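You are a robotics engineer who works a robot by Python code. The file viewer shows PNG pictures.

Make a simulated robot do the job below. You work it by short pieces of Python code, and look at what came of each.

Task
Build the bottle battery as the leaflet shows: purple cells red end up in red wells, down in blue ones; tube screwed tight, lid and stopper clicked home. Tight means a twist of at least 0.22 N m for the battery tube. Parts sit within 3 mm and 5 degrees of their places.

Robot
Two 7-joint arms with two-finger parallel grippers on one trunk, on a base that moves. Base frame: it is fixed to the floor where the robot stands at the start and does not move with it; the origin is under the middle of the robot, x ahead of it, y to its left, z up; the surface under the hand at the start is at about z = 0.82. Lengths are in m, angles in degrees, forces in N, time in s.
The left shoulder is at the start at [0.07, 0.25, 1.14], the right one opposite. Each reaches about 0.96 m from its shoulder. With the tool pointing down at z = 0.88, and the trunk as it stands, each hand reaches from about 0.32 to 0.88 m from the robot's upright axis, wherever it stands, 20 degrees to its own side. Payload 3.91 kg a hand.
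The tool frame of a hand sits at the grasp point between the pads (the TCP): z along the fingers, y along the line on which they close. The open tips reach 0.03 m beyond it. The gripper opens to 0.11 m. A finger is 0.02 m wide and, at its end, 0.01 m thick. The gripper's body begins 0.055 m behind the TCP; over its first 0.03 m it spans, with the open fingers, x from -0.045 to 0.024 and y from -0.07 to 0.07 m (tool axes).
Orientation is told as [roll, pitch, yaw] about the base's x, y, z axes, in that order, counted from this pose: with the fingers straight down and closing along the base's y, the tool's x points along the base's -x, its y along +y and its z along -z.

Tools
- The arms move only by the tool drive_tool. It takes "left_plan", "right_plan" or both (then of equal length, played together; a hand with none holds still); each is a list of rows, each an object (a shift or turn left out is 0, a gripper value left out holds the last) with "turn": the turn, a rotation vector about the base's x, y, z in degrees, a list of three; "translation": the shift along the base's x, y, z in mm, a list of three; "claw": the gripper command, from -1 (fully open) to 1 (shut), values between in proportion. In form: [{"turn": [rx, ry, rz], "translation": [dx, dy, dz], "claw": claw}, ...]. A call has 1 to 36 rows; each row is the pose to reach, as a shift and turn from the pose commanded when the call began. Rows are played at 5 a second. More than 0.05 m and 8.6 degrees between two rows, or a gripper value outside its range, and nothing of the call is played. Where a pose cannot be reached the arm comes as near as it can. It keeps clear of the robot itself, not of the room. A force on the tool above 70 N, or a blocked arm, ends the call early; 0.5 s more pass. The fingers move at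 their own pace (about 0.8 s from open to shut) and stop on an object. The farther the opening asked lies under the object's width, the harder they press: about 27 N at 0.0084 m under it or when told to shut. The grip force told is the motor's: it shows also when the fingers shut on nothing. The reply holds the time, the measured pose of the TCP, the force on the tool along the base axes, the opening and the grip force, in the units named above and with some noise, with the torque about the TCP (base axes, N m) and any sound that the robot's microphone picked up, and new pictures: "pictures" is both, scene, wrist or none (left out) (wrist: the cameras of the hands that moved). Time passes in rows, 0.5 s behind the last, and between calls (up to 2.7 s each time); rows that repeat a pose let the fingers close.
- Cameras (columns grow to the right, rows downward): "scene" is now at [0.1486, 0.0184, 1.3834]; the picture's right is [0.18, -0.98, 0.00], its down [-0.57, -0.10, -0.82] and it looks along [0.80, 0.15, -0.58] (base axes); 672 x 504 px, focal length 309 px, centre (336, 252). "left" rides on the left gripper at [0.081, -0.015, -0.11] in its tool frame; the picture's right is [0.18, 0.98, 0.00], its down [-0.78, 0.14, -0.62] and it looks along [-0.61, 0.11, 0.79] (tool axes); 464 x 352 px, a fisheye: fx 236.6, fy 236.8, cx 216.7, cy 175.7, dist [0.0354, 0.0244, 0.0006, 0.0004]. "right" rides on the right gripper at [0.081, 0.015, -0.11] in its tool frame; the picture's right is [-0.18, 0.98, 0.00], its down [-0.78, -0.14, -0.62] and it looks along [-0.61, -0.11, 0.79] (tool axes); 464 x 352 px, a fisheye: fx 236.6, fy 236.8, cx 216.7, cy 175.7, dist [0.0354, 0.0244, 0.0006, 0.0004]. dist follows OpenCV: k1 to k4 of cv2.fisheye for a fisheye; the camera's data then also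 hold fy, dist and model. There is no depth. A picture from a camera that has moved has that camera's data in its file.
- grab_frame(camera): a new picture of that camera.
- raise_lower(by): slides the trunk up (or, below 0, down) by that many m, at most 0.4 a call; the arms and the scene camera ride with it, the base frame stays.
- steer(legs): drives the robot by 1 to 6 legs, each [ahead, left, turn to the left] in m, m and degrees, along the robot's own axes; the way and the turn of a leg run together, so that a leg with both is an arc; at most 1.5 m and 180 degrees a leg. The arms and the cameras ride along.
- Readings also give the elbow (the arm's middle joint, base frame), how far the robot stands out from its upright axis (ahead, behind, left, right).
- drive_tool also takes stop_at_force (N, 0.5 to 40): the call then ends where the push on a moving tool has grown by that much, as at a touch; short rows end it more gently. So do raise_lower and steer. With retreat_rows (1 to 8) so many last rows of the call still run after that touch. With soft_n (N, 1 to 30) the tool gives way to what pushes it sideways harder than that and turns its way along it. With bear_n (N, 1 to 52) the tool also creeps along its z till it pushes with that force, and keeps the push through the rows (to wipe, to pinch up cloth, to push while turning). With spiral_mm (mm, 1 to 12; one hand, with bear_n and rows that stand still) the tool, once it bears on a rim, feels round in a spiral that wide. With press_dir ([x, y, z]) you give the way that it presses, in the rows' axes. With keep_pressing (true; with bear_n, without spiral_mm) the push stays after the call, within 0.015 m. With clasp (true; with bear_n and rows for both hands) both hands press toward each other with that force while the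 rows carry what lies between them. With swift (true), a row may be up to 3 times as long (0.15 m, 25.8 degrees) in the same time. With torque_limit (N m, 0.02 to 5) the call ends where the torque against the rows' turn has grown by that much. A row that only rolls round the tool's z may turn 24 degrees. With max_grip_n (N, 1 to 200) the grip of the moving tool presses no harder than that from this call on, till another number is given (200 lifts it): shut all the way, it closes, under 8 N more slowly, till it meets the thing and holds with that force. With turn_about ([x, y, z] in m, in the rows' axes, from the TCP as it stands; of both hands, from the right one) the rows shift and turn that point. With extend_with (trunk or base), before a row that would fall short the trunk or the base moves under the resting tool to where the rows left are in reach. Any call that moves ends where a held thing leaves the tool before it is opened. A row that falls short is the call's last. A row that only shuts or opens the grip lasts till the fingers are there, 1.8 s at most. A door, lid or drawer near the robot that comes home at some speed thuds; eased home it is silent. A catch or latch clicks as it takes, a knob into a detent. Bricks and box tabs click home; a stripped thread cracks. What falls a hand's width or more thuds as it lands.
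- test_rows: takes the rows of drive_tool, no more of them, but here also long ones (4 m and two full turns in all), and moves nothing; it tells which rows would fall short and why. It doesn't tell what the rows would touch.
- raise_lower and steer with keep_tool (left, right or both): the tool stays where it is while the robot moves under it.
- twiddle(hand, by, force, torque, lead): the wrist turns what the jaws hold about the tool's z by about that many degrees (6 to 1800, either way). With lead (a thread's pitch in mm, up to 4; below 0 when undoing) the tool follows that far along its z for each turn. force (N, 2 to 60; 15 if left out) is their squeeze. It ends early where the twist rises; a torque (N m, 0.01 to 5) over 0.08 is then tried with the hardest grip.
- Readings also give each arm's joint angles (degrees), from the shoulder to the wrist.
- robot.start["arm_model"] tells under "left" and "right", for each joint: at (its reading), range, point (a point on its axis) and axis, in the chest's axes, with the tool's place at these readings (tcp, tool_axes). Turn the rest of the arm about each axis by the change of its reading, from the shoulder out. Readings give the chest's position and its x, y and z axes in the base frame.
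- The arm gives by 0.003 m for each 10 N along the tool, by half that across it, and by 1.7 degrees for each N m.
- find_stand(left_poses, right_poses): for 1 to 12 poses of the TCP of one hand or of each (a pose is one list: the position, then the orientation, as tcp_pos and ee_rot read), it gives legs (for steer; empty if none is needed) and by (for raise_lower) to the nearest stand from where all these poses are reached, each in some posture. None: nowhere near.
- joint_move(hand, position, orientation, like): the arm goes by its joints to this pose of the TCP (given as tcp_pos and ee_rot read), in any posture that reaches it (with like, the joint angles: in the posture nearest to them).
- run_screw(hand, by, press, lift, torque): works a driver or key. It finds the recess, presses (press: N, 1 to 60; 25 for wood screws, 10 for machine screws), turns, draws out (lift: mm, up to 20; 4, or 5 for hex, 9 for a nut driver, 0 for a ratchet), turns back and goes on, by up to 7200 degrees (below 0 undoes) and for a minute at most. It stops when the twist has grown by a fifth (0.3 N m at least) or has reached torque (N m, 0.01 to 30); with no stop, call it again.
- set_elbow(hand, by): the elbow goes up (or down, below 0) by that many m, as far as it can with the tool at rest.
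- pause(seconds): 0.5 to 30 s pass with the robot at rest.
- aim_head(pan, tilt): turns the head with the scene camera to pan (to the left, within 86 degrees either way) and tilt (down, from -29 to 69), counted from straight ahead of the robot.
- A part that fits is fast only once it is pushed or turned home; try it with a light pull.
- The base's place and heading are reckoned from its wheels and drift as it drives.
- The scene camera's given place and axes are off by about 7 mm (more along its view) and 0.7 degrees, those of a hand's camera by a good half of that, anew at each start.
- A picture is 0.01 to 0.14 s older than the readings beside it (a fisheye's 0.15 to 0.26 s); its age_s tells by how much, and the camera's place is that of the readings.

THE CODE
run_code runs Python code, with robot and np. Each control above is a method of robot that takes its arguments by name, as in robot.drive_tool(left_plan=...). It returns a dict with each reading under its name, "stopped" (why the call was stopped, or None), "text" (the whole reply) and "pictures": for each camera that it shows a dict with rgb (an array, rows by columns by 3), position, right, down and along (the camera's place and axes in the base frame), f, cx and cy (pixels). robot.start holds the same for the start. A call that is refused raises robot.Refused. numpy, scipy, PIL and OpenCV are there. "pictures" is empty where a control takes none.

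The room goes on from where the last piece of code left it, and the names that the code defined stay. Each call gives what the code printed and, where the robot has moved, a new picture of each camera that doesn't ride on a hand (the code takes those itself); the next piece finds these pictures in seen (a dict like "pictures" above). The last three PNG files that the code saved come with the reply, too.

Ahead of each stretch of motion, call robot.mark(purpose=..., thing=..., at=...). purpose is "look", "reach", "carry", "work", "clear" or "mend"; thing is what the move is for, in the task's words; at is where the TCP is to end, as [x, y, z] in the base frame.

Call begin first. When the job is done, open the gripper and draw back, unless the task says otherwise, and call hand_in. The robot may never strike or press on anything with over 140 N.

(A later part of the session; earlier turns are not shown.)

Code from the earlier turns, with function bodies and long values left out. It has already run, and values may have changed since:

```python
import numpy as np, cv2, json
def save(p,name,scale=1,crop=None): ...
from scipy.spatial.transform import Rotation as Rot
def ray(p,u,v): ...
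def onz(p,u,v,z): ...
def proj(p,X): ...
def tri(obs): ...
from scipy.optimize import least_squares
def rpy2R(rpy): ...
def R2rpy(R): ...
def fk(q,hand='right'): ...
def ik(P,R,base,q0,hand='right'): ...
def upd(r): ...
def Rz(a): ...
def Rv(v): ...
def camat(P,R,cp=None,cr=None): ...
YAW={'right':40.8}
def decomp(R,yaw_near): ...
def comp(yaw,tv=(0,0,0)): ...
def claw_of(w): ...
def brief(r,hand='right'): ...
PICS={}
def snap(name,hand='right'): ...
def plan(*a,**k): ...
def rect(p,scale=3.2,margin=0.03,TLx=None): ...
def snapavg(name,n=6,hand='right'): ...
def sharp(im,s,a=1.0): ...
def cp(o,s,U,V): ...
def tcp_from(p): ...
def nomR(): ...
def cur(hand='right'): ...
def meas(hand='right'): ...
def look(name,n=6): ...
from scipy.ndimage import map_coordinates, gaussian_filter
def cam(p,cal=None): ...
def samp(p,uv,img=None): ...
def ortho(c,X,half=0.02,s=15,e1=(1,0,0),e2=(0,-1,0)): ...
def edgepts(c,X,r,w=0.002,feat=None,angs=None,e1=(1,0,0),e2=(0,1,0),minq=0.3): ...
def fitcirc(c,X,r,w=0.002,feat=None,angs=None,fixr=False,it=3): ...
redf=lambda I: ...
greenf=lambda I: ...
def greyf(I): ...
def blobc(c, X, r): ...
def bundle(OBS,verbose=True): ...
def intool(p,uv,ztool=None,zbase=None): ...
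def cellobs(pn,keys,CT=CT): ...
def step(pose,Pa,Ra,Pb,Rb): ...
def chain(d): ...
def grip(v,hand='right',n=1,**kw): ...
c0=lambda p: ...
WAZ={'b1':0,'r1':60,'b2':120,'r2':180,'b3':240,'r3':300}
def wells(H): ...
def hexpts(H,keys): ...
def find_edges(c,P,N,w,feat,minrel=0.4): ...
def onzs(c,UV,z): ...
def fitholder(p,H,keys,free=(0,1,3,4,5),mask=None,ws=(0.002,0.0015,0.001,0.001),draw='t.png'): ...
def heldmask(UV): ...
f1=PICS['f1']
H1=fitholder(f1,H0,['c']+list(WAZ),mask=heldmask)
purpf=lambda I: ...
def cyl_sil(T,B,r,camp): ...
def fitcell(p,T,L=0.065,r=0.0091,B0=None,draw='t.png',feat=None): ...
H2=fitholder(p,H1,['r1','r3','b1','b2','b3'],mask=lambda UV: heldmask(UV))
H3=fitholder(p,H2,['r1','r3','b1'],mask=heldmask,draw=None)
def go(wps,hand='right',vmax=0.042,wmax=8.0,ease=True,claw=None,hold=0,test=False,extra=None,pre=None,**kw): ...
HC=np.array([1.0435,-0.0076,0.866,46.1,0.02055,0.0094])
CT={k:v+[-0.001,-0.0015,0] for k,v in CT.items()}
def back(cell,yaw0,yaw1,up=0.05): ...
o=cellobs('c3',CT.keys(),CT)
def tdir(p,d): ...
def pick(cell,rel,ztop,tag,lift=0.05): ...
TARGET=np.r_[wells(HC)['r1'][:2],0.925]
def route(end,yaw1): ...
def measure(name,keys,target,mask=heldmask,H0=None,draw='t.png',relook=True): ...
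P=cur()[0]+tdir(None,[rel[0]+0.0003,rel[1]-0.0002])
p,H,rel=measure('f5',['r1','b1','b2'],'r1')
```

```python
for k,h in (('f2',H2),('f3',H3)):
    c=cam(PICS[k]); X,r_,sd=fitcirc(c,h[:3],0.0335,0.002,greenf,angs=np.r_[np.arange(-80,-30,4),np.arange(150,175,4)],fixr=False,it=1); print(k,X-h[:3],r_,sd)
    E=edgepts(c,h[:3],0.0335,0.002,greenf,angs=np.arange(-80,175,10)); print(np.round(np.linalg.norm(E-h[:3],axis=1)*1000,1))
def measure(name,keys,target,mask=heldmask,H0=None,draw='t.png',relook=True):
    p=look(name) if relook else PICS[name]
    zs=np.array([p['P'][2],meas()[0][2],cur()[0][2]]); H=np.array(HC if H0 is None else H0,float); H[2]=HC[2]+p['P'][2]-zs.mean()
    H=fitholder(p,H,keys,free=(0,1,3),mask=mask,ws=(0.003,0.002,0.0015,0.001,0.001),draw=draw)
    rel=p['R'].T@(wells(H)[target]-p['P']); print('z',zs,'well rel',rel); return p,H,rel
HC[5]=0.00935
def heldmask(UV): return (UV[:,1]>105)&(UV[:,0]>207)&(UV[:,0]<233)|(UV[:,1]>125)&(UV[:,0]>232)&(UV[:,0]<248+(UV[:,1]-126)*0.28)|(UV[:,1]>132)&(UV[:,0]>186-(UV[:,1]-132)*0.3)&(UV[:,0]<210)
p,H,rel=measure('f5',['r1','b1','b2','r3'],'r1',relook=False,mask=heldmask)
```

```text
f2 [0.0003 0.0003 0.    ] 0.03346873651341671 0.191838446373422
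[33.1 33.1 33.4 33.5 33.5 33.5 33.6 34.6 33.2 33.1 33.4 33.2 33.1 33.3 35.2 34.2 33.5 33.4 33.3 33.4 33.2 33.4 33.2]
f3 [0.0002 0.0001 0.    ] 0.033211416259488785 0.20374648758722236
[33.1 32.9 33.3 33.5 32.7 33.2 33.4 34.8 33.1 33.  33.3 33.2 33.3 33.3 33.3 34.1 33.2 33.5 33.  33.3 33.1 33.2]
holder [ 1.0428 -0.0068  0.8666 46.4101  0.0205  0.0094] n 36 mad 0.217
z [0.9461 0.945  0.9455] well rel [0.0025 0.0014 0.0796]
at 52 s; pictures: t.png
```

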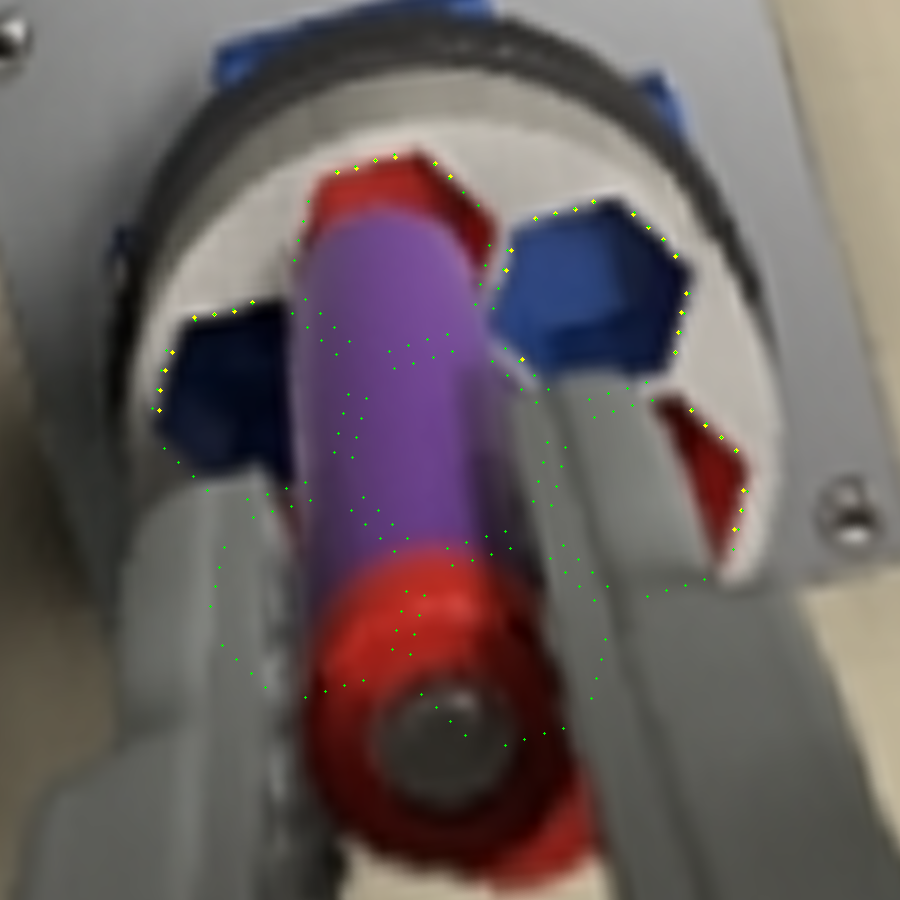

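```python
def darkblob(c,X,rad=0.0022,search=0.003):
    X=np.array(X,float); n=41
    g=np.linspace(-search,search,n); a,b=np.meshgrid(g,g)
    I=samp(c,proj(c,(X+np.stack([a,b,0*a],-1)).reshape(-1,3)).reshape(n,n,2)).mean(-1); I=gaussian_filter(I,3)
    i=np.unravel_index(I.argmin(),I.shape); X[:2]+=[a[i],b[i]]
    for _ in range(3):
        g=np.linspace(-rad,rad,n); a,b=np.meshgrid(g,g)
        I=samp(c,proj(c,(X+np.stack([a,b,0*a],-1)).reshape(-1,3)).reshape(n,n,2)).mean(-1); m=np.hypot(a,b)<rad
        lo=I[m].min(); hi=np.percentile(I[m],60); w=np.clip((lo+0.6*(hi-lo)-I),0,None)*m
        X[:2]+=[(w*a).sum()/w.sum(),(w*b).sum()/w.sum()]
    return X
c=cam(f1); SCR=[onz(c,u/2-.25,v/2-.25,0.828) for u,v in [(393,85),(532,134),(353,215)]]
SCR.append(SCR[1]+SCR[2]-SCR[0]); SCR=np.array(SCR); print(SCR)
FIX={}; tiles=[]
def fixobs(name,keys,H,mask,scr):
    p=PICS[name]; c=cam(p); P,N=hexpts(H,keys); UV,ok=find_edges(c,P,N,0.001,greenf); ok&=~mask(UV)
    so={}
    for i in scr:
        X=darkblob(c,SCR[i]+np.r_[H[:2]-H1[:2],H[2]-0.866]); so[i]=proj(c,X)[0]; t=ortho(c,X,0.007,14); cv2.circle(t,(98,98),3,(0,255,0),-1); tiles.append(t)
    FIX[name]=dict(keys=keys,ok=ok,UV=UV,scr=so)
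H4=measure('f4',['r1','b1','b2','r3'],'r1',relook=False,mask=heldmask,draw=None)[1]; H5=H.copy()
fixobs('f1',['c']+list(WAZ),H1,heldmask,[0,1,2]); fixobs('f2',['r1','r3','b1','b2','b3'],H2,heldmask,[0,1,2]); fixobs('f3',['r1','r3','b1','b3'],H3,heldmask,[0,1,2])
fixobs('f4',['r1','b1','b2','r3'],H4,heldmask,[0,1,2]); fixobs('f5',['r1','b1','b2','r3'],H5,heldmask,[0,1,2])
save(np.vstack([np.hstack(tiles[i::3]) for i in range(3)]),'t.png')
def posed(p,d): return {'P':p['P']+d[:3]*1e-3,'R':Rot.from_rotvec(d[3:]*1e-3).as_matrix()@p['R']}
def fixres(c,F,H,SC):
    out=[]
    if F['ok'].any():
        P,N=hexpts(H,F['keys']); P=P[F['ok']];N=N[F['ok']]; u=proj(c,P); t=proj(c,P+np.cross([0,0,1],N)*1e-3)-u; n=np.stack([t[:,1],-t[:,0]],1); n/=np.linalg.norm(n,axis=1)[:,None]
        out.append(((u-F['UV'][F['ok']])*n).sum(1)/0.35)
    for i,uv in F['scr'].items(): out.append((proj(c,SC[i])[0]-uv)/0.15)
    return np.concatenate(out)
names=list(FIX); scH=np.array([1e-3,1e-3,1e-3,1,1e-3,1e-3])
def f(v):
    H=v[:6]*scH; SC=np.c_[v[6:12].reshape(3,2),[v[12]]*3]*1e-3; out=[]
    for i,n in enumerate(names):
        d=v[13+6*i:19+6*i]; out+= [fixres(cam(posed(PICS[n],d)),FIX[n],H,SC),d[:3]/1.0,d[3:]/2.0]
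    return np.concatenate(out)
s=least_squares(f,np.r_[HC/scH,SCR[:3,:2].ravel()*1e3,828,np.zeros(6*len(names))],loss='soft_l1'); v=s.x
print(v[:6],v[6:13],np.sqrt(np.mean(s.fun**2)))
for i,n in enumerate(names):
    d=v[13+6*i:19+6*i]; q=posed(PICS[n],d); H=v[:6]*scH
    print(n,d,'P',q['P'],'cmd',PICS[n]['cmd'][0],'rel',q['R'].T@(wells(H)['c' if i<3 else 'r1']-q['P']), fixres(cam(q),FIX[n],H,np.c_[v[6:12].reshape(3,2),[v[12]]*3]*1e-3)[-6:]*0.15)
```

```text
[[ 1.072   0.0452  0.828 ]
 [ 1.0967 -0.0349  0.828 ]
 [ 0.9919  0.0214  0.828 ]
 [ 1.0166 -0.0587  0.828 ]]
holder [ 1.0398 -0.0072  0.9044 42.0002  0.0205  0.0094] n 15 mad 0.136
z [1.0028 0.945  0.9455] well rel [-0.0006 -0.0012  0.0985]
[1042.9879   -8.1039  865.7859   46.1562   20.5782    9.3423] [1071.9      44.414  1095.4791  -36.8529  990.8307   20.8811  826.7384] 3.508285527585482
f1 [-0.4013 -0.6999  0.9589 -1.1498  0.2423 -0.3741] P [ 1.0445 -0.0064  0.996 ] cmd [ 1.043 -0.005  0.995] rel [-0.002   0.0002  0.1302] [ 0.1455 -0.039  -0.0003 -0.0666  0.0342  0.1559]
f2 [-1.8535  0.3368 -0.827  -1.3562 -1.2708  0.4267] P [ 1.0429 -0.0073  0.9491] cmd [ 1.0419 -0.0061  0.946 ] rel [-0.0003  0.0007  0.0834] [ 0.0098  0.0198  0.0542  0.0015  0.2988 -0.1125]
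f3 [ 0.8957 -0.4597  0.0389  3.0926  1.3472 -0.4039] P [ 1.0435 -0.0075  0.9259] cmd [ 1.0453 -0.0068  0.9245] rel [-0.0007  0.0002  0.0601] [-0.1211  0.0254 -0.3986 -0.0072 -0.1679 -0.0825]
f4 [  1.1      1.7753 -31.5292  -6.3121  -2.1982   1.3448] P [1.0379 0.0157 0.9713] cmd [1.0378 0.0121 1.002 ] rel [-0.0029 -0.0014  0.1055] [ 2.9605  6.9506  0.5484  4.4307 -0.1315  1.6144]
f5 [-0.1564 -0.2035  2.1377  1.4009  2.0764 -0.7479] P [1.0364 0.0101 0.9483] cmd [1.0373 0.0118 0.9455] rel [0.0012 0.0016 0.0825] [-0.2014 -0.3388 -0.2087  0.0067  0.0193 -0.3385]
at 52 s; pictures: t.png
```

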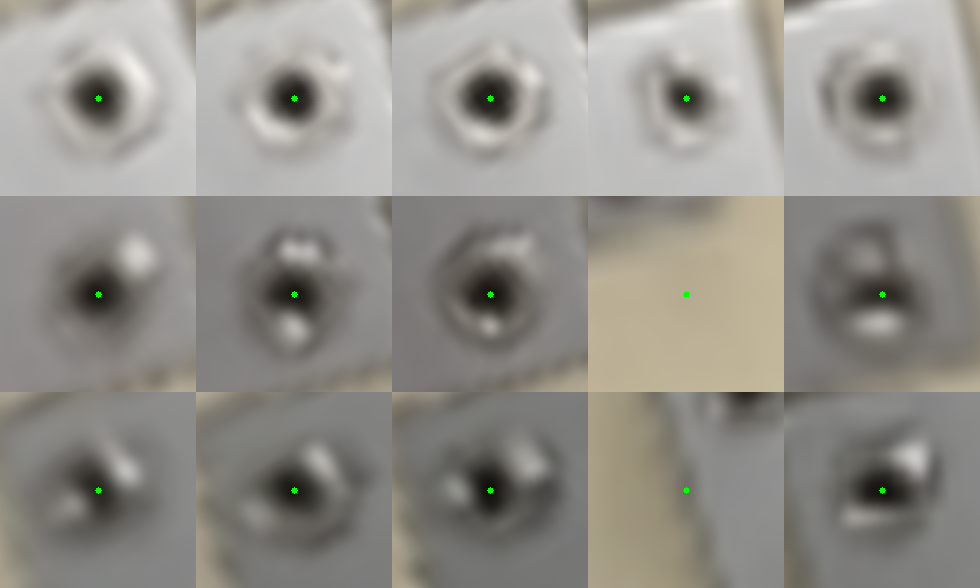

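```python
H4=fitholder(PICS['f4'],HC,['r1','b1','b2','r3'],free=(0,1,3),mask=heldmask,draw=None)
fixobs('f4',['r1','b1','b2','r3'],H4,heldmask,[0,1,2])
s=least_squares(f,np.r_[HC/scH,SCR[:3,:2].ravel()*1e3,828,np.zeros(6*len(names))],loss='soft_l1'); v=s.x
print(v[:6],v[6:13],np.sqrt(np.mean(s.fun**2)))
HC=v[:6]*scH; SCR=np.c_[v[6:12].reshape(3,2),[v[12]]*3]*1e-3; SCR=np.vstack([SCR,SCR[1]+SCR[2]-SCR[0]]); print(SCR.mean(0))
for i,n in enumerate(names):
    d=v[13+6*i:19+6*i]; q=posed(PICS[n],d)
    print(n,d,'P',q['P'],'cmd',PICS[n]['cmd'][0],'rel',q['R'].T@(wells(HC)['c' if i<3 else 'r1']-q['P']), fixres(cam(q),FIX[n],HC,SCR)[-6:]*0.15)
def locate(name,keys,scr,mask=heldmask,relook=True,draw='t.png'):
    """refine the hand's pose of a picture against the holder's wells and the plate's screws"""
    p=look(name) if relook else PICS[name]; p0=dict(zip(('P','R'),tcp_from(p))); d=np.zeros(6)
    d[:3]=((p['cmd'][0]-p0['P'])*1e3)/2; dm=d.copy()
    for w in (0.003,0.002,0.001,0.001):
        c=cam(posed(p0,d)|{'rgb':p['rgb']}); F=dict(keys=keys,ok=np.zeros(1,bool),scr={})
        if keys:
            P,N=hexpts(HC,keys); UV,ok=find_edges(c,P,N,w,greenf); F.update(UV=UV,ok=ok&~mask(UV))
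        for i in scr: F['scr'][i]=proj(c,darkblob(c,SCR[i],search=w+0.001))[0]
        s=least_squares(lambda d:np.r_[fixres(cam(posed(p0,d)),F,HC,SCR),(d[:3]-dm[:3])/1.3,d[3:]/2.0],d,loss='soft_l1'); d=s.x
    p.update(posed(p0,d)); c=cam(p); res=fixres(c,F,HC,SCR)
    print('located',p['P'],R2rpy(p['R']),'d',d,'n',F['ok'].sum(),'mad',np.median(np.abs(res)).round(2),'screws px',np.round(res[len(res)-2*len(scr):]*0.15,2))
    if draw:
        k=8;o=np.array([145,45]); t=cv2.resize(p['rgb'][45:190,145:295],None,fx=k,fy=k,interpolation=cv2.INTER_CUBIC)
        if keys:
            for u in F['UV'][F['ok']]: cv2.circle(t,tuple(int(x) for x in (u-o+.5)*k),2,(255,255,0),-1)
        for u in proj(c,np.vstack([hexpts(HC,['c']+list(WAZ))[0],SCR])): cv2.circle(t,tuple(int(x) for x in (u-o+.5)*k),1,(0,255,0),-1)
        save(t,draw)
    return p
def relto(p,X): return p['R'].T@(np.array(X)-p['P'])
p=locate('f5',['r1','b1','b2','r3'],[0,1,2],relook=False); print(relto(p,wells(HC)['r1']))
```

```text
holder [ 1.0419 -0.0067  0.866  46.2338  0.0205  0.0094] n 79 mad 0.192
[1043.0237   -7.8102  864.8677   46.2227   20.6111    9.3225] [1072.1217   44.6679 1095.6772  -36.179   991.2458   21.223   827.1953] 0.5483132054236738
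[ 1.0435 -0.0075  0.8272]
f1 [-0.2979 -0.3573  0.2635 -1.1998  0.3506  0.0878] P [ 1.0446 -0.0061  0.9953] cmd [ 1.043 -0.005  0.995] rel [-0.002   0.0002  0.1304] [ 0.2145  0.0011  0.0338 -0.0854  0.016   0.269 ]
f2 [-1.6955  0.7636 -1.5533 -2.5852 -0.42    1.3061] P [ 1.0431 -0.0068  0.9484] cmd [ 1.0419 -0.0061  0.946 ] rel [-0.0004  0.0007  0.0836] [ 0.0565  0.0283  0.1346 -0.0045  0.2056  0.0294]
f3 [ 1.1376 -0.0497 -0.6851  1.8603  3.9693  0.184 ] P [ 1.0438 -0.0071  0.9252] cmd [ 1.0453 -0.0068  0.9245] rel [-0.0007  0.0002  0.0603] [-0.058   0.0138 -0.2086 -0.0149 -0.222   0.0471]
f4 [ 0.9121 -0.5005  0.3538  0.1072 -0.6847 -0.7592] P [1.0377 0.0134 1.0032] cmd [1.0378 0.0121 1.002 ] rel [-0.0012 -0.0005  0.1383] [-0.0181 -0.0651 -0.1226 -0.0439  0.255  -0.0662]
f5 [-0.2895  0.2328  1.4203 -0.061  -0.656  -0.6537] P [1.0362 0.0105 0.9476] cmd [1.0373 0.0118 0.9455] rel [0.0012 0.0015 0.0827] [ 0.0104 -0.0706  0.0065  0.1167  0.0307 -0.0405]
located [1.0362 0.0106 0.9476] [ -0.1018  -0.0961 -74.1012] d [-0.3004  0.2864  1.4765 -0.2949 -0.6764 -0.7111] n 37 mad 0.39 screws px [ 0.   -0.06  0.    0.1   0.05 -0.03]
[0.0012 0.0015 0.0827]
at 52 s; pictures: t.png
```

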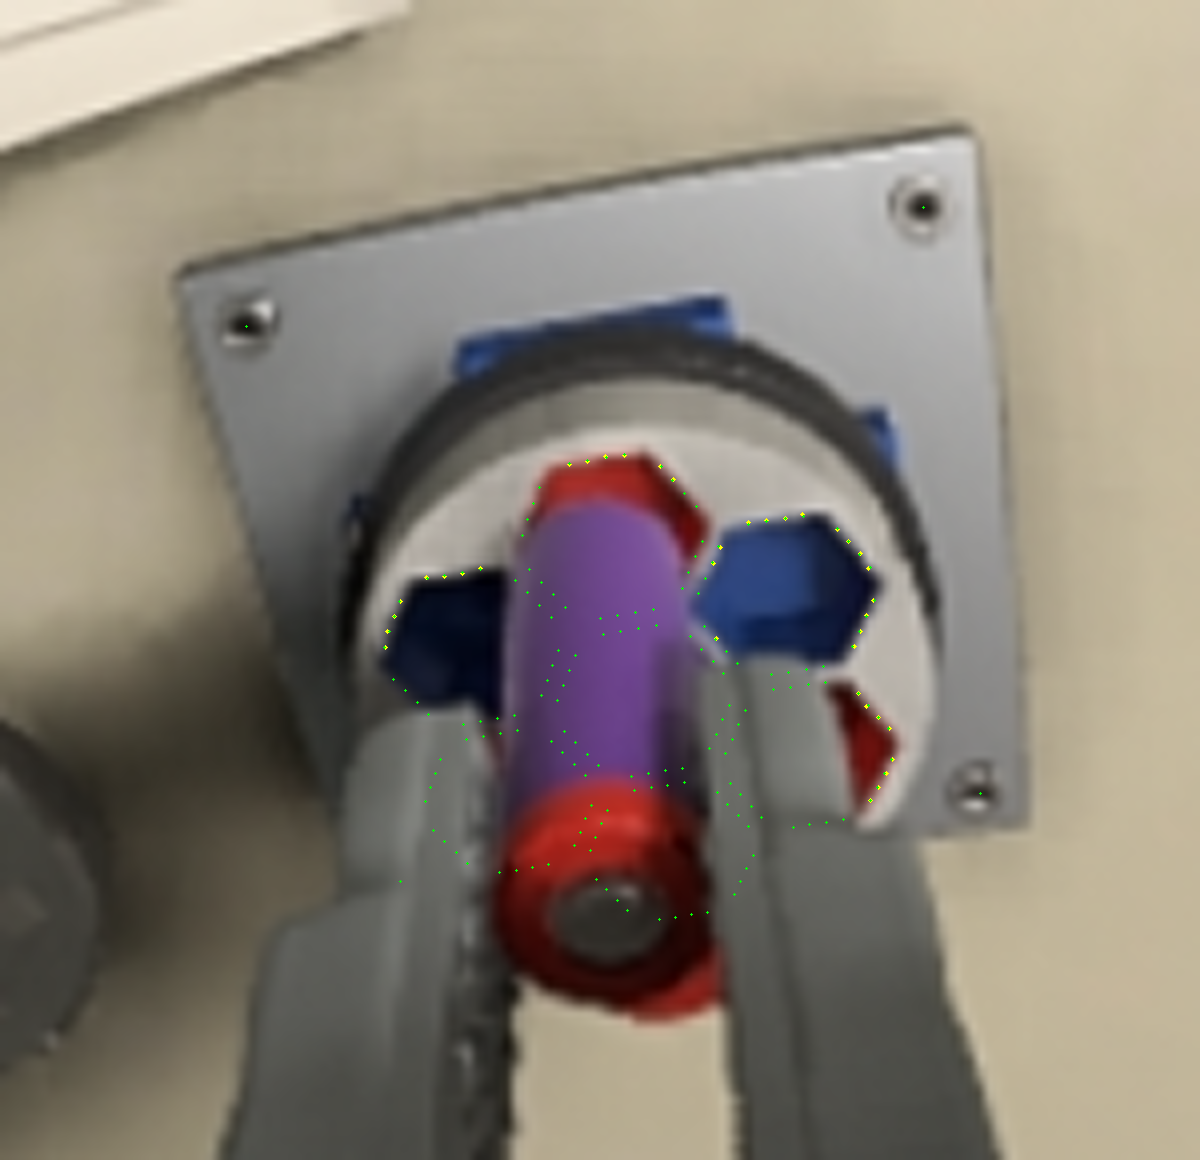

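```python
BREF=np.array([-0.0003,0.0002])
def insert(rel,B=BREF,depth=0.0605,over=0.005,f=3):
    yaw=YAW['right']; P=cur()[0]+tdir(None,rel[:2]-B); dz=rel[2]-depth+over
    return go([(P+[0,0,-0.002],yaw),(P+[0,0,-dz],yaw)],vmax=0.004,ease=False,stop_at_force=f)
r=insert(relto(p,wells(HC)['r1']))
p=locate('f6',['b1','b2'],[0,1,2]); print(relto(p,wells(HC)['r1']))
```

```text
t 54.4 pos [1.0387, 0.0138, 0.9262] rot [-0.3, -0.1, -74.0] F [0.5, -1.1, -0.2] M [-0.09, -0.04, 0.01] open 0.0171 grip 26.6 q [86.8, 53.8, -106.6, 69.7, -85.1, 71.4, -49.7] elbow [0.824, -0.2687, 1.2343] | stopped: stopped in row 8 (right hand): the force on the tool changed by as much as was asked; the commanded pose now lies on the row's line, as far along as the tool got
    ["right joints allow a turn about the tool's z of: [220.0, -120.0]", "stopped in row 8 (right hand): the force on the tool changed by as much as was asked; the commanded pose now lies on the row's line, as far along as the tool got"]
f6 cam-derived [1.0375 0.0139 0.9275] [ -0.2398  -0.1992 -74.0311] cmd [1.0382 0.0136 0.9269] [  0.   0. -74.]
located [1.0375 0.0142 0.9267] [ -0.1679  -0.029  -74.0166] d [-0.0063  0.263  -0.8075  3.2015 -0.389   0.2556] n 16 mad 0.7 screws px [-0.06 -0.32  0.04 -0.02  0.14 -0.32]
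[-0.002  -0.0007  0.0619]
at 54 s; pictures: scene, t.png
```

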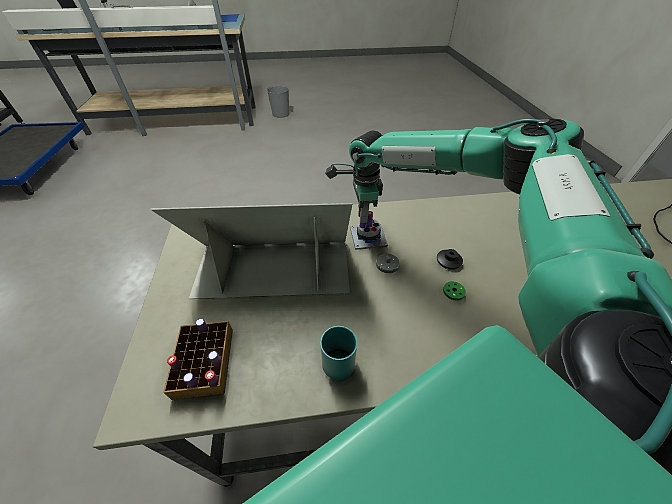

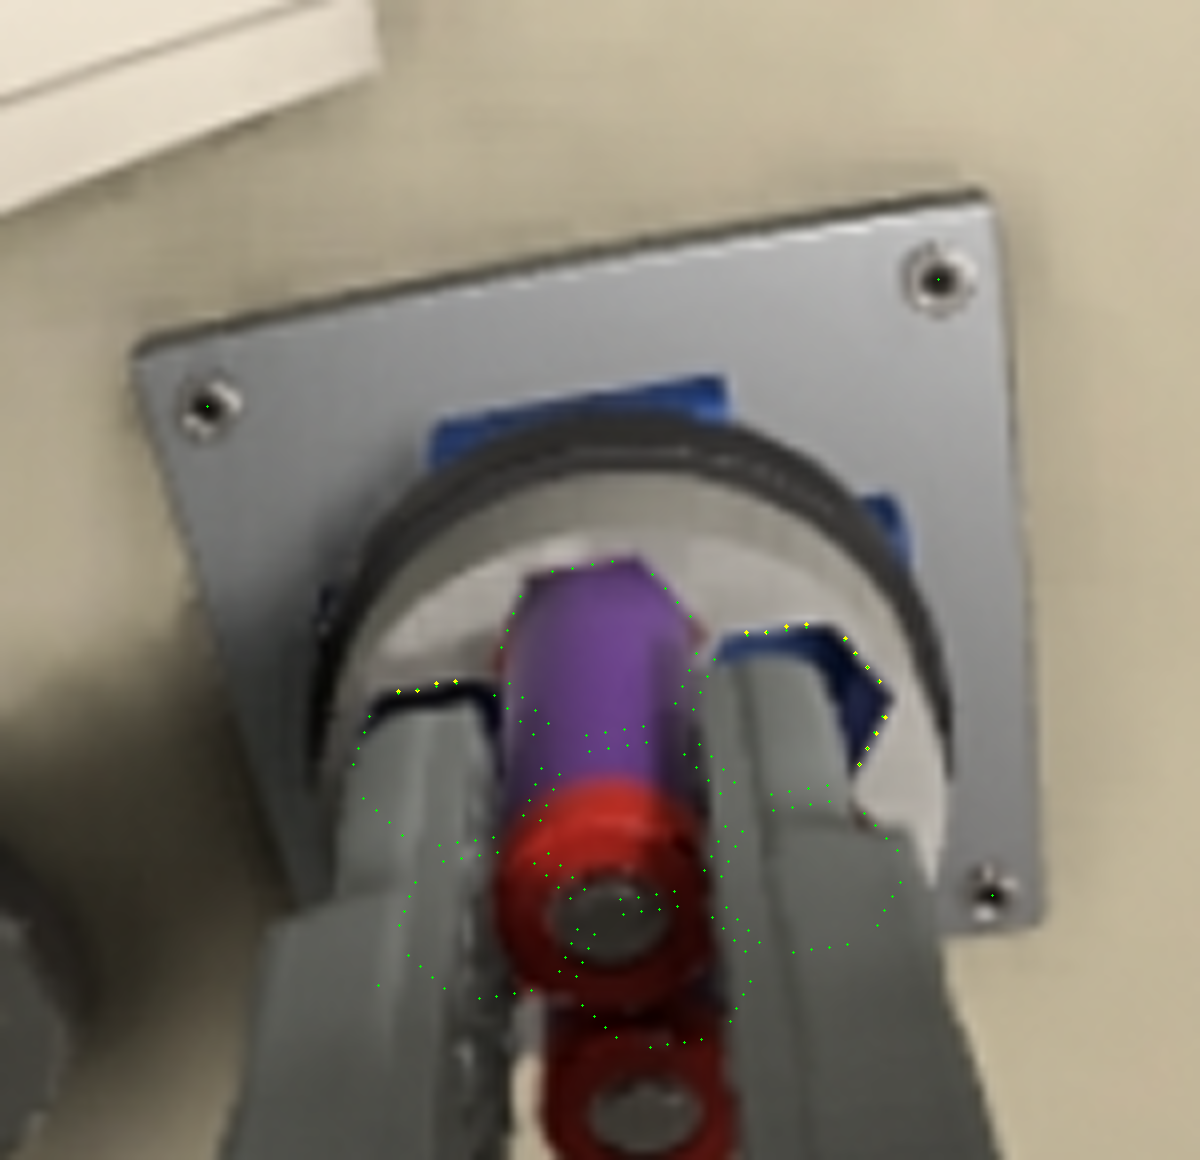

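```python
CT.pop('R2')
CT['R3']=np.array([0.5588,0.3566,0.889]);CT['R4']=np.array([0.5417,0.2688,0.889]);CT['W1']=np.array([0.6468,0.339,0.889]);CT['W3']=np.array([0.5304,0.3068,0.889]);CT['W2']=np.array([0.5795,0.2785,0.889])
def fetch(cell,tag,yaw1=-78,what='purple cell, red end up',opening=0.029,ztop=0.0095,release=True):
    P=cur()[0]
    if release:
        robot.mark(purpose='clear',thing=what,at=[float(x) for x in P+[0,0,0.05]])
        grip(claw_of(opening))
    robot.mark(purpose='reach',thing='purple cell, red end '+('up' if cell[0]=='R' else 'down'),at=[float(CT[cell][0]),float(CT[cell][1]),0.889+ztop])
    r=go(back(cell,YAW['right'],yaw1),hold=1)
    p=look('c'+tag); o=cellobs('c'+tag,[cell],CT); rel=intool(p,o[cell],zbase=0.889+p['P'][2]-np.mean([p['P'][2],meas()[0][2],cur()[0][2]])); print('rel',rel); save(p,'r.png',2)
    return rel
rel=fetch('R4','4')
```

```text
t 55.0 pos [1.0385, 0.0144, 0.9269] rot [-0.3, -0.1, -74.0] F [-0.5, 0.1, 0.0] M [0.0, 0.01, 0.0] open 0.029 grip 0.0 q [86.8, 53.8, -106.5, 69.7, -85.1, 71.5, -49.7] elbow [0.824, -0.2687, 1.2343] | stopped: None
    ["right joints allow a turn about the tool's z of: [220.0, -120.0]"]
t 60.2 pos [0.5405, 0.2699, 0.9438] rot [-0.1, -0.1, -78.0] F [-0.1, 0.8, 0.0] M [-0.02, -0.01, 0.02] open 0.029 grip 0.0 q [87.5, 13.8, -106.1, 106.8, -97.4, 74.8, 33.3] elbow [0.7756, 0.0009, 1.2375] | stopped: None
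    ["right joints allow a turn about the tool's z of: [140.0, -200.0]"]
c4 cam-derived [0.5402 0.2701 0.9452] [ -0.0254  -0.1461 -78.1329] cmd [0.5417 0.2688 0.942 ] [  0.   0. -78.]
c4 R4 [0.5396 0.2681 0.889 ] [-2.08 -0.71  0.  ] 4.37
rel [-0.0009 -0.0008  0.0547]
at 60 s; pictures: scene, r.png
```

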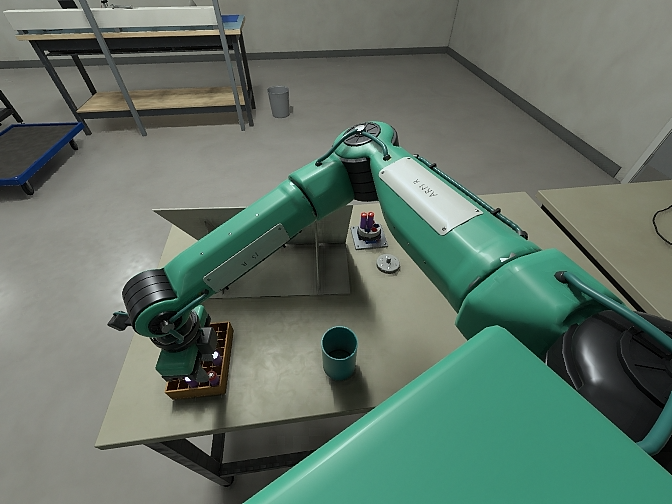

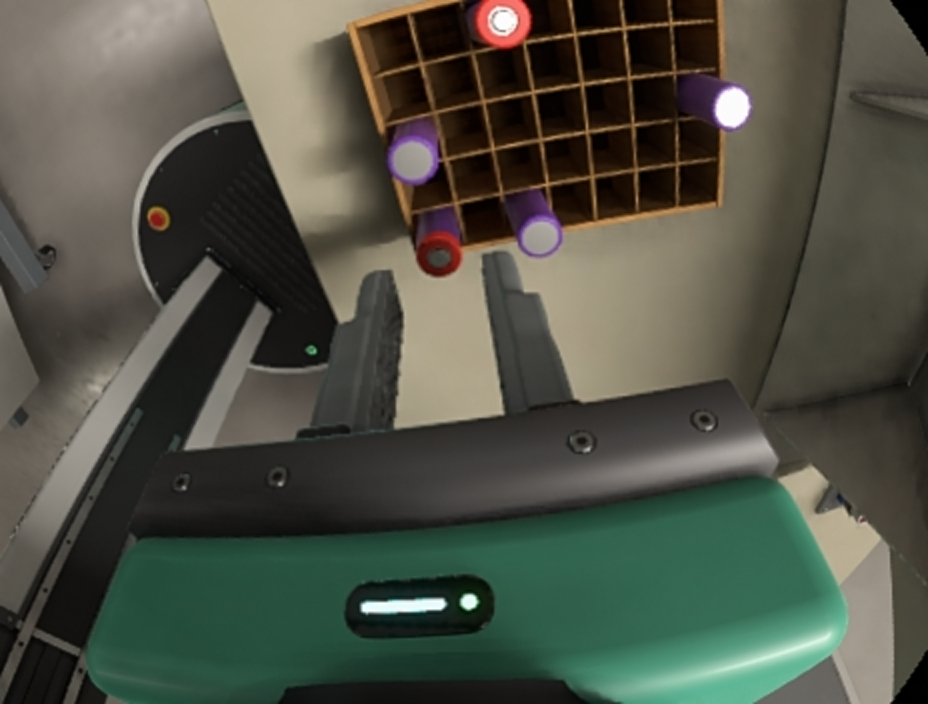

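```python
TARGET=np.r_[wells(HC)['r3'][:2],0.925]
r,T=pick('R4',rel,0.0095,'4'); CT.pop('R4')
assert r['stopped'] is None and r['right_opening']>0.014
r=go(route(np.r_[TARGET[:2],1.002],-194),hold=1)
p=locate('f7',['r3','b1','b3'],[0,1]); rel=relto(p,wells(HC)['r3']); print(rel)
```

```text
t 61.5 pos [0.5405, 0.2693, 0.8976] rot [-0.1, -0.2, -78.0] F [0.4, 0.2, 0.0] M [0.01, 0.01, 0.0] open 0.029 grip 0.0 q [83.4, 13.0, -108.9, 104.3, -101.8, 72.1, 33.2] elbow [0.7763, 0.0054, 1.2093] | stopped: None
    ["right joints allow a turn about the tool's z of: [140.0, -200.0]"]
g4 cam-derived [0.5401 0.2683 0.8973] [ -0.0336  -0.2174 -78.1214] cmd [0.5407 0.2673 0.8968] [  0.   0. -78.]
in tool [-0.0009 -0.0003  0.0095] 0.0043354553826046565
t 62.0 pos [0.5407, 0.2696, 0.8976] rot [-0.1, -0.2, -78.0] F [-0.6, -0.8, -0.1] M [-0.02, -0.02, -0.01] open 0.0169 grip 26.9 q [83.4, 13.0, -108.9, 104.1, -101.7, 72.1, 33.1] elbow [0.7721, 0.0041, 1.2072] | stopped: None
    ["right joints allow a turn about the tool's z of: [140.0, -200.0]"]
gs4 cam-derived [0.5402 0.2686 0.8975] [ -0.0833  -0.3053 -78.1284] cmd [0.5407 0.2673 0.8968] [  0.   0. -78.]
t 64.4 pos [0.5403, 0.2691, 0.9457] rot [-0.1, -0.2, -78.0] F [0.6, -0.1, -1.1] M [-0.03, 0.01, -0.01] open 0.0169 grip 27.3 q [87.2, 14.0, -105.6, 107.0, -97.6, 75.4, 33.3] elbow [0.7758, 0.0011, 1.2302] | stopped: None
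    ["right joints allow a turn about the tool's z of: [140.0, -200.0]"]
h4 cam-derived [0.5401 0.2687 0.946 ] [ -0.0538  -0.3233 -78.1143] cmd [0.5407 0.2673 0.9468] [  0.   0. -78.]
top before/after lift [-0.0013 -0.0002  0.0095] [-0.001  -0.0001  0.0095]
t 69.4 pos [1.0659, -0.013, 1.002] rot [0.0, 0.3, 166.1] F [0.3, 0.3, 0.7] M [-0.01, -0.01, -0.02] open 0.0169 grip 27.3 q [91.7, 56.7, -103.7, 68.1, -84.7, 78.7, 65.5] elbow [0.8217, -0.2879, 1.261] | stopped: None
    ["right joints allow a turn about the tool's z of: [100.0, -230.0]"]
f7 cam-derived [ 1.0661 -0.0128  1.0016] [  0.0284   0.1001 166.1606] cmd [ 1.063  -0.0127  1.002 ] [  0.   0. 166.]
located [ 1.0652 -0.0135  1.0022] [ -0.1306   0.0394 166.2008] d [-0.9217 -0.7169  0.6186  2.9484  0.3644  0.7048] n 58 mad 0.33 screws px [-0.18  0.28 -0.2   0.13]
[-0.0024  0.0001  0.1373]
at 69 s; pictures: scene, r2.png, t.png
```

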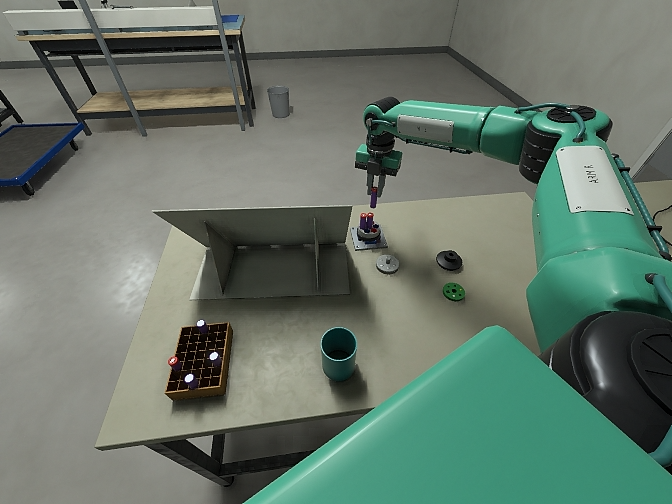

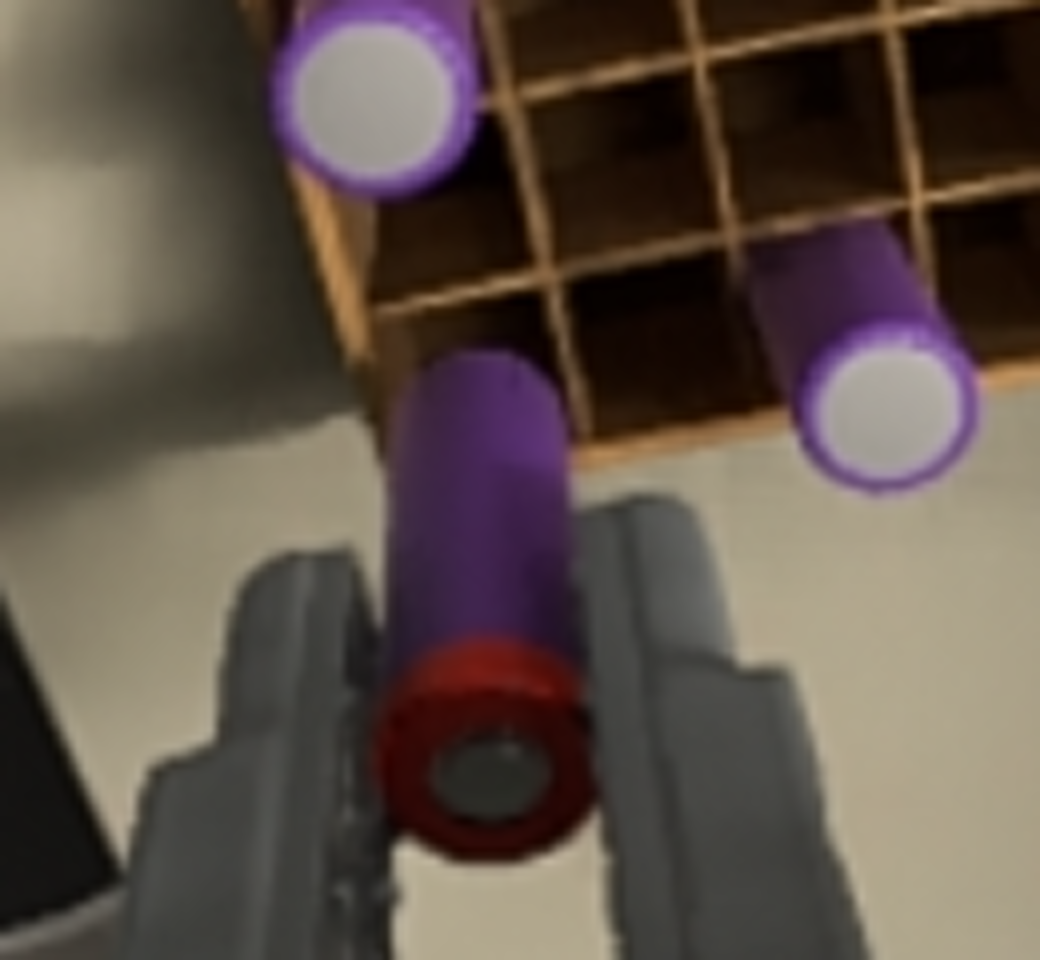

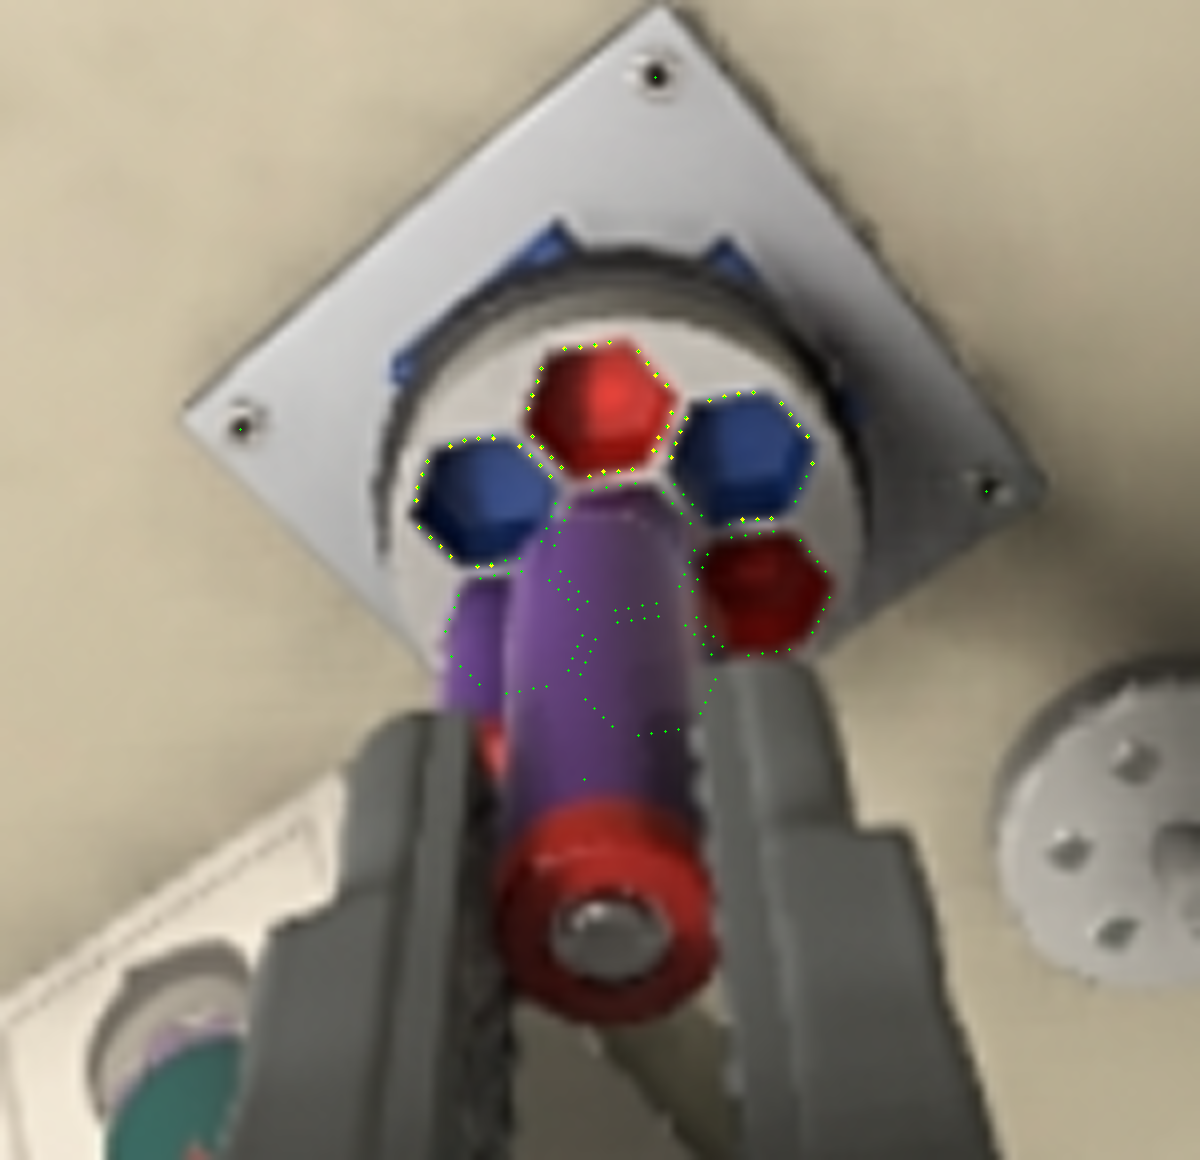

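```python
B=np.array([-0.0017,0.0001])
P=cur()[0]+tdir(None,[-0.0005,0])
r=go([(P-[0,0,0.01],-194),(P-[0,0,rel[2]-0.0805],-194)],vmax=0.016,hold=1)
p=locate('f8',['r3','b1','b3'],[0,1,3]); rel=relto(p,wells(HC)['r3']); print(rel)
```

```text
t 71.6 pos [1.0614, -0.0123, 0.9444] rot [0.0, 0.2, 165.8] F [0.3, 0.1, -0.5] M [0.0, -0.07, 0.03] open 0.0169 grip 27.3 q [86.3, 55.6, -103.9, 66.7, -85.4, 73.3, 65.8] elbow [0.8196, -0.2809, 1.2397] | stopped: None
    ["right joints allow a turn about the tool's z of: [100.0, -230.0]"]
f8 cam-derived [ 1.0623 -0.0118  0.9446] [  0.0337   0.0311 165.6961] cmd [ 1.0626 -0.0126  0.9452] [  0.   0. 166.]
located [ 1.0621 -0.0136  0.9444] [ -0.3144  -0.1404 165.7227] d [-0.1601 -1.8051 -0.2247  6.6259  1.4008  0.458 ] n 23 mad 0.42 screws px [-0.06  0.17 -0.04  0.08 -0.08  0.12]
[ 0.0009 -0.0007  0.0796]
at 72 s; pictures: scene, t.png
```

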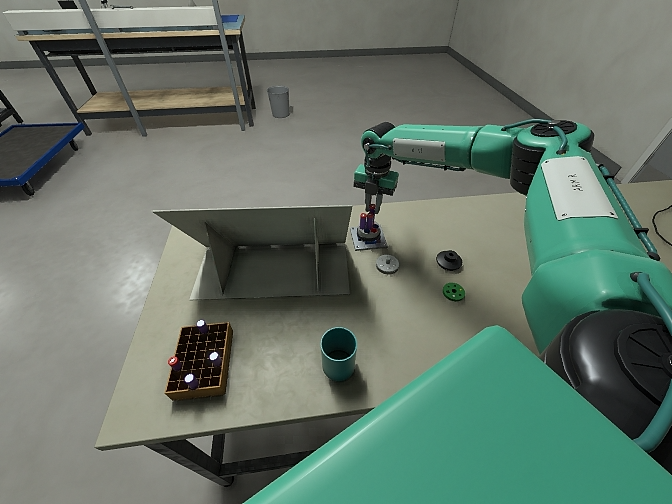

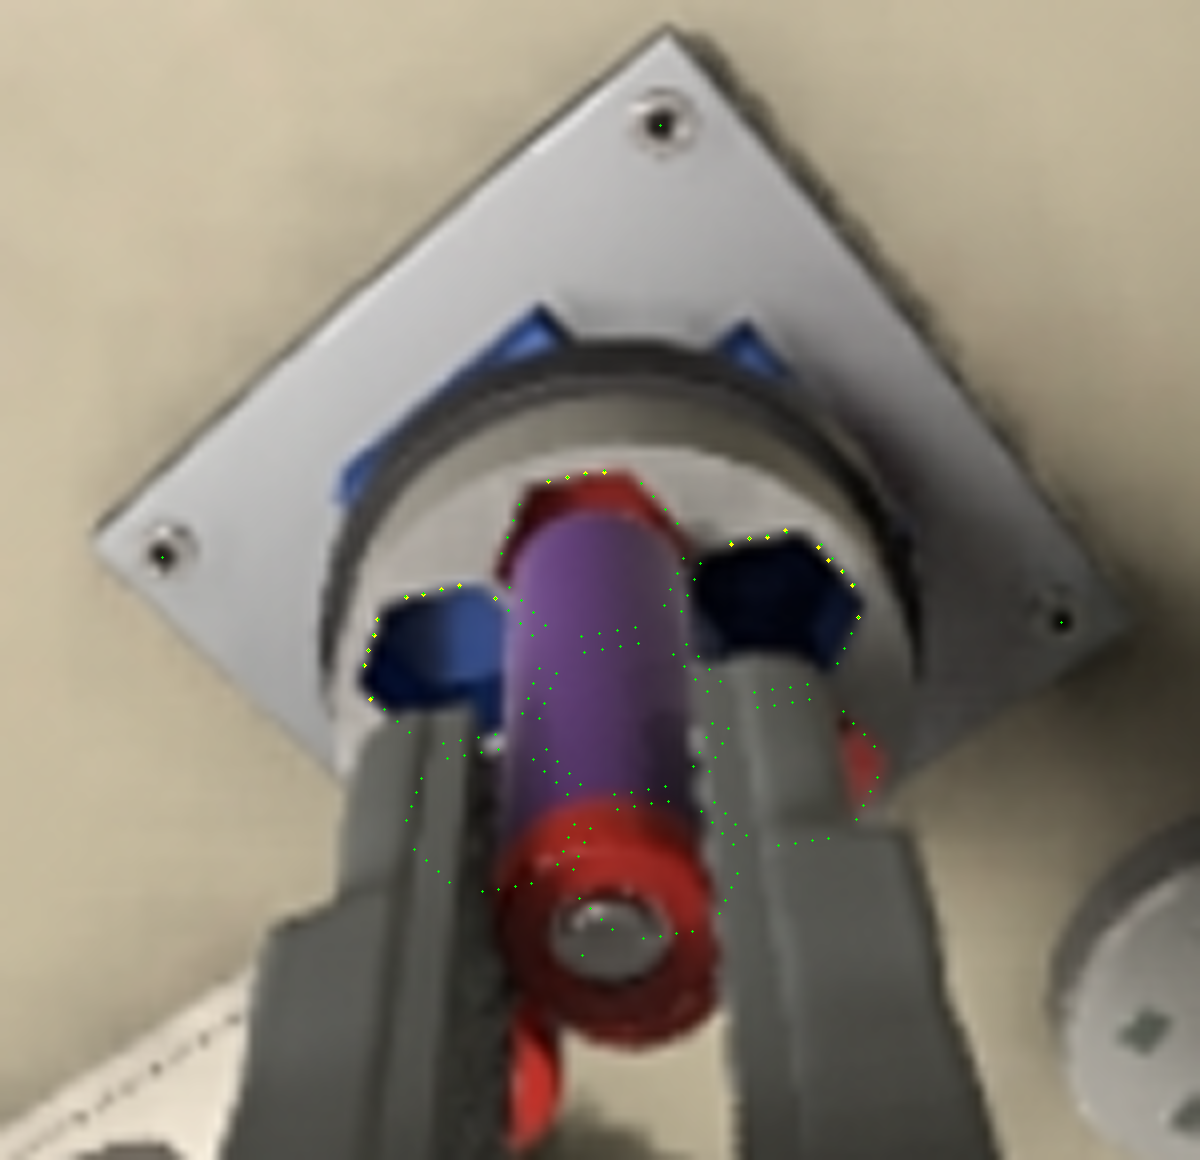

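```python
r=insert(rel,B=np.array([-0.0015,-0.0003]))
p=locate('f9',['b1','b3'],[0,1,3]); print(relto(p,wells(HC)['r3']))
```

```text
t 73.7 pos [1.064, -0.0125, 0.9249] rot [0.1, 0.1, 165.8] F [0.3, -1.0, 1.4] M [-0.06, -0.01, 0.0] open 0.0169 grip 27.3 q [84.2, 54.6, -103.8, 64.9, -85.3, 71.7, 65.0] elbow [0.8239, -0.2763, 1.2306] | stopped: stopped in row 7 (right hand): the force on the tool changed by as much as was asked; the commanded pose now lies on the row's line, as far along as the tool got
    ["right joints allow a turn about the tool's z of: [100.0, -230.0]", "stopped in row 7 (right hand): the force on the tool changed by as much as was asked; the commanded pose now lies on the row's line, as far along as the tool got"]
f9 cam-derived [ 1.064  -0.0117  0.9253] [  0.1975   0.0464 165.8402] cmd [ 1.065  -0.0128  0.9251] [  0.   0. 166.]
located [ 1.0638 -0.0128  0.9239] [ -0.1296  -0.3379 165.8578] d [-0.1929 -1.0448 -1.3593  7.1762  5.1079  0.2932] n 15 mad 0.41 screws px [-0.04  0.13 -0.06  0.14 -0.04  0.4 ]
[-0.0004  0.0003  0.0591]
at 74 s; pictures: scene, t.png
```

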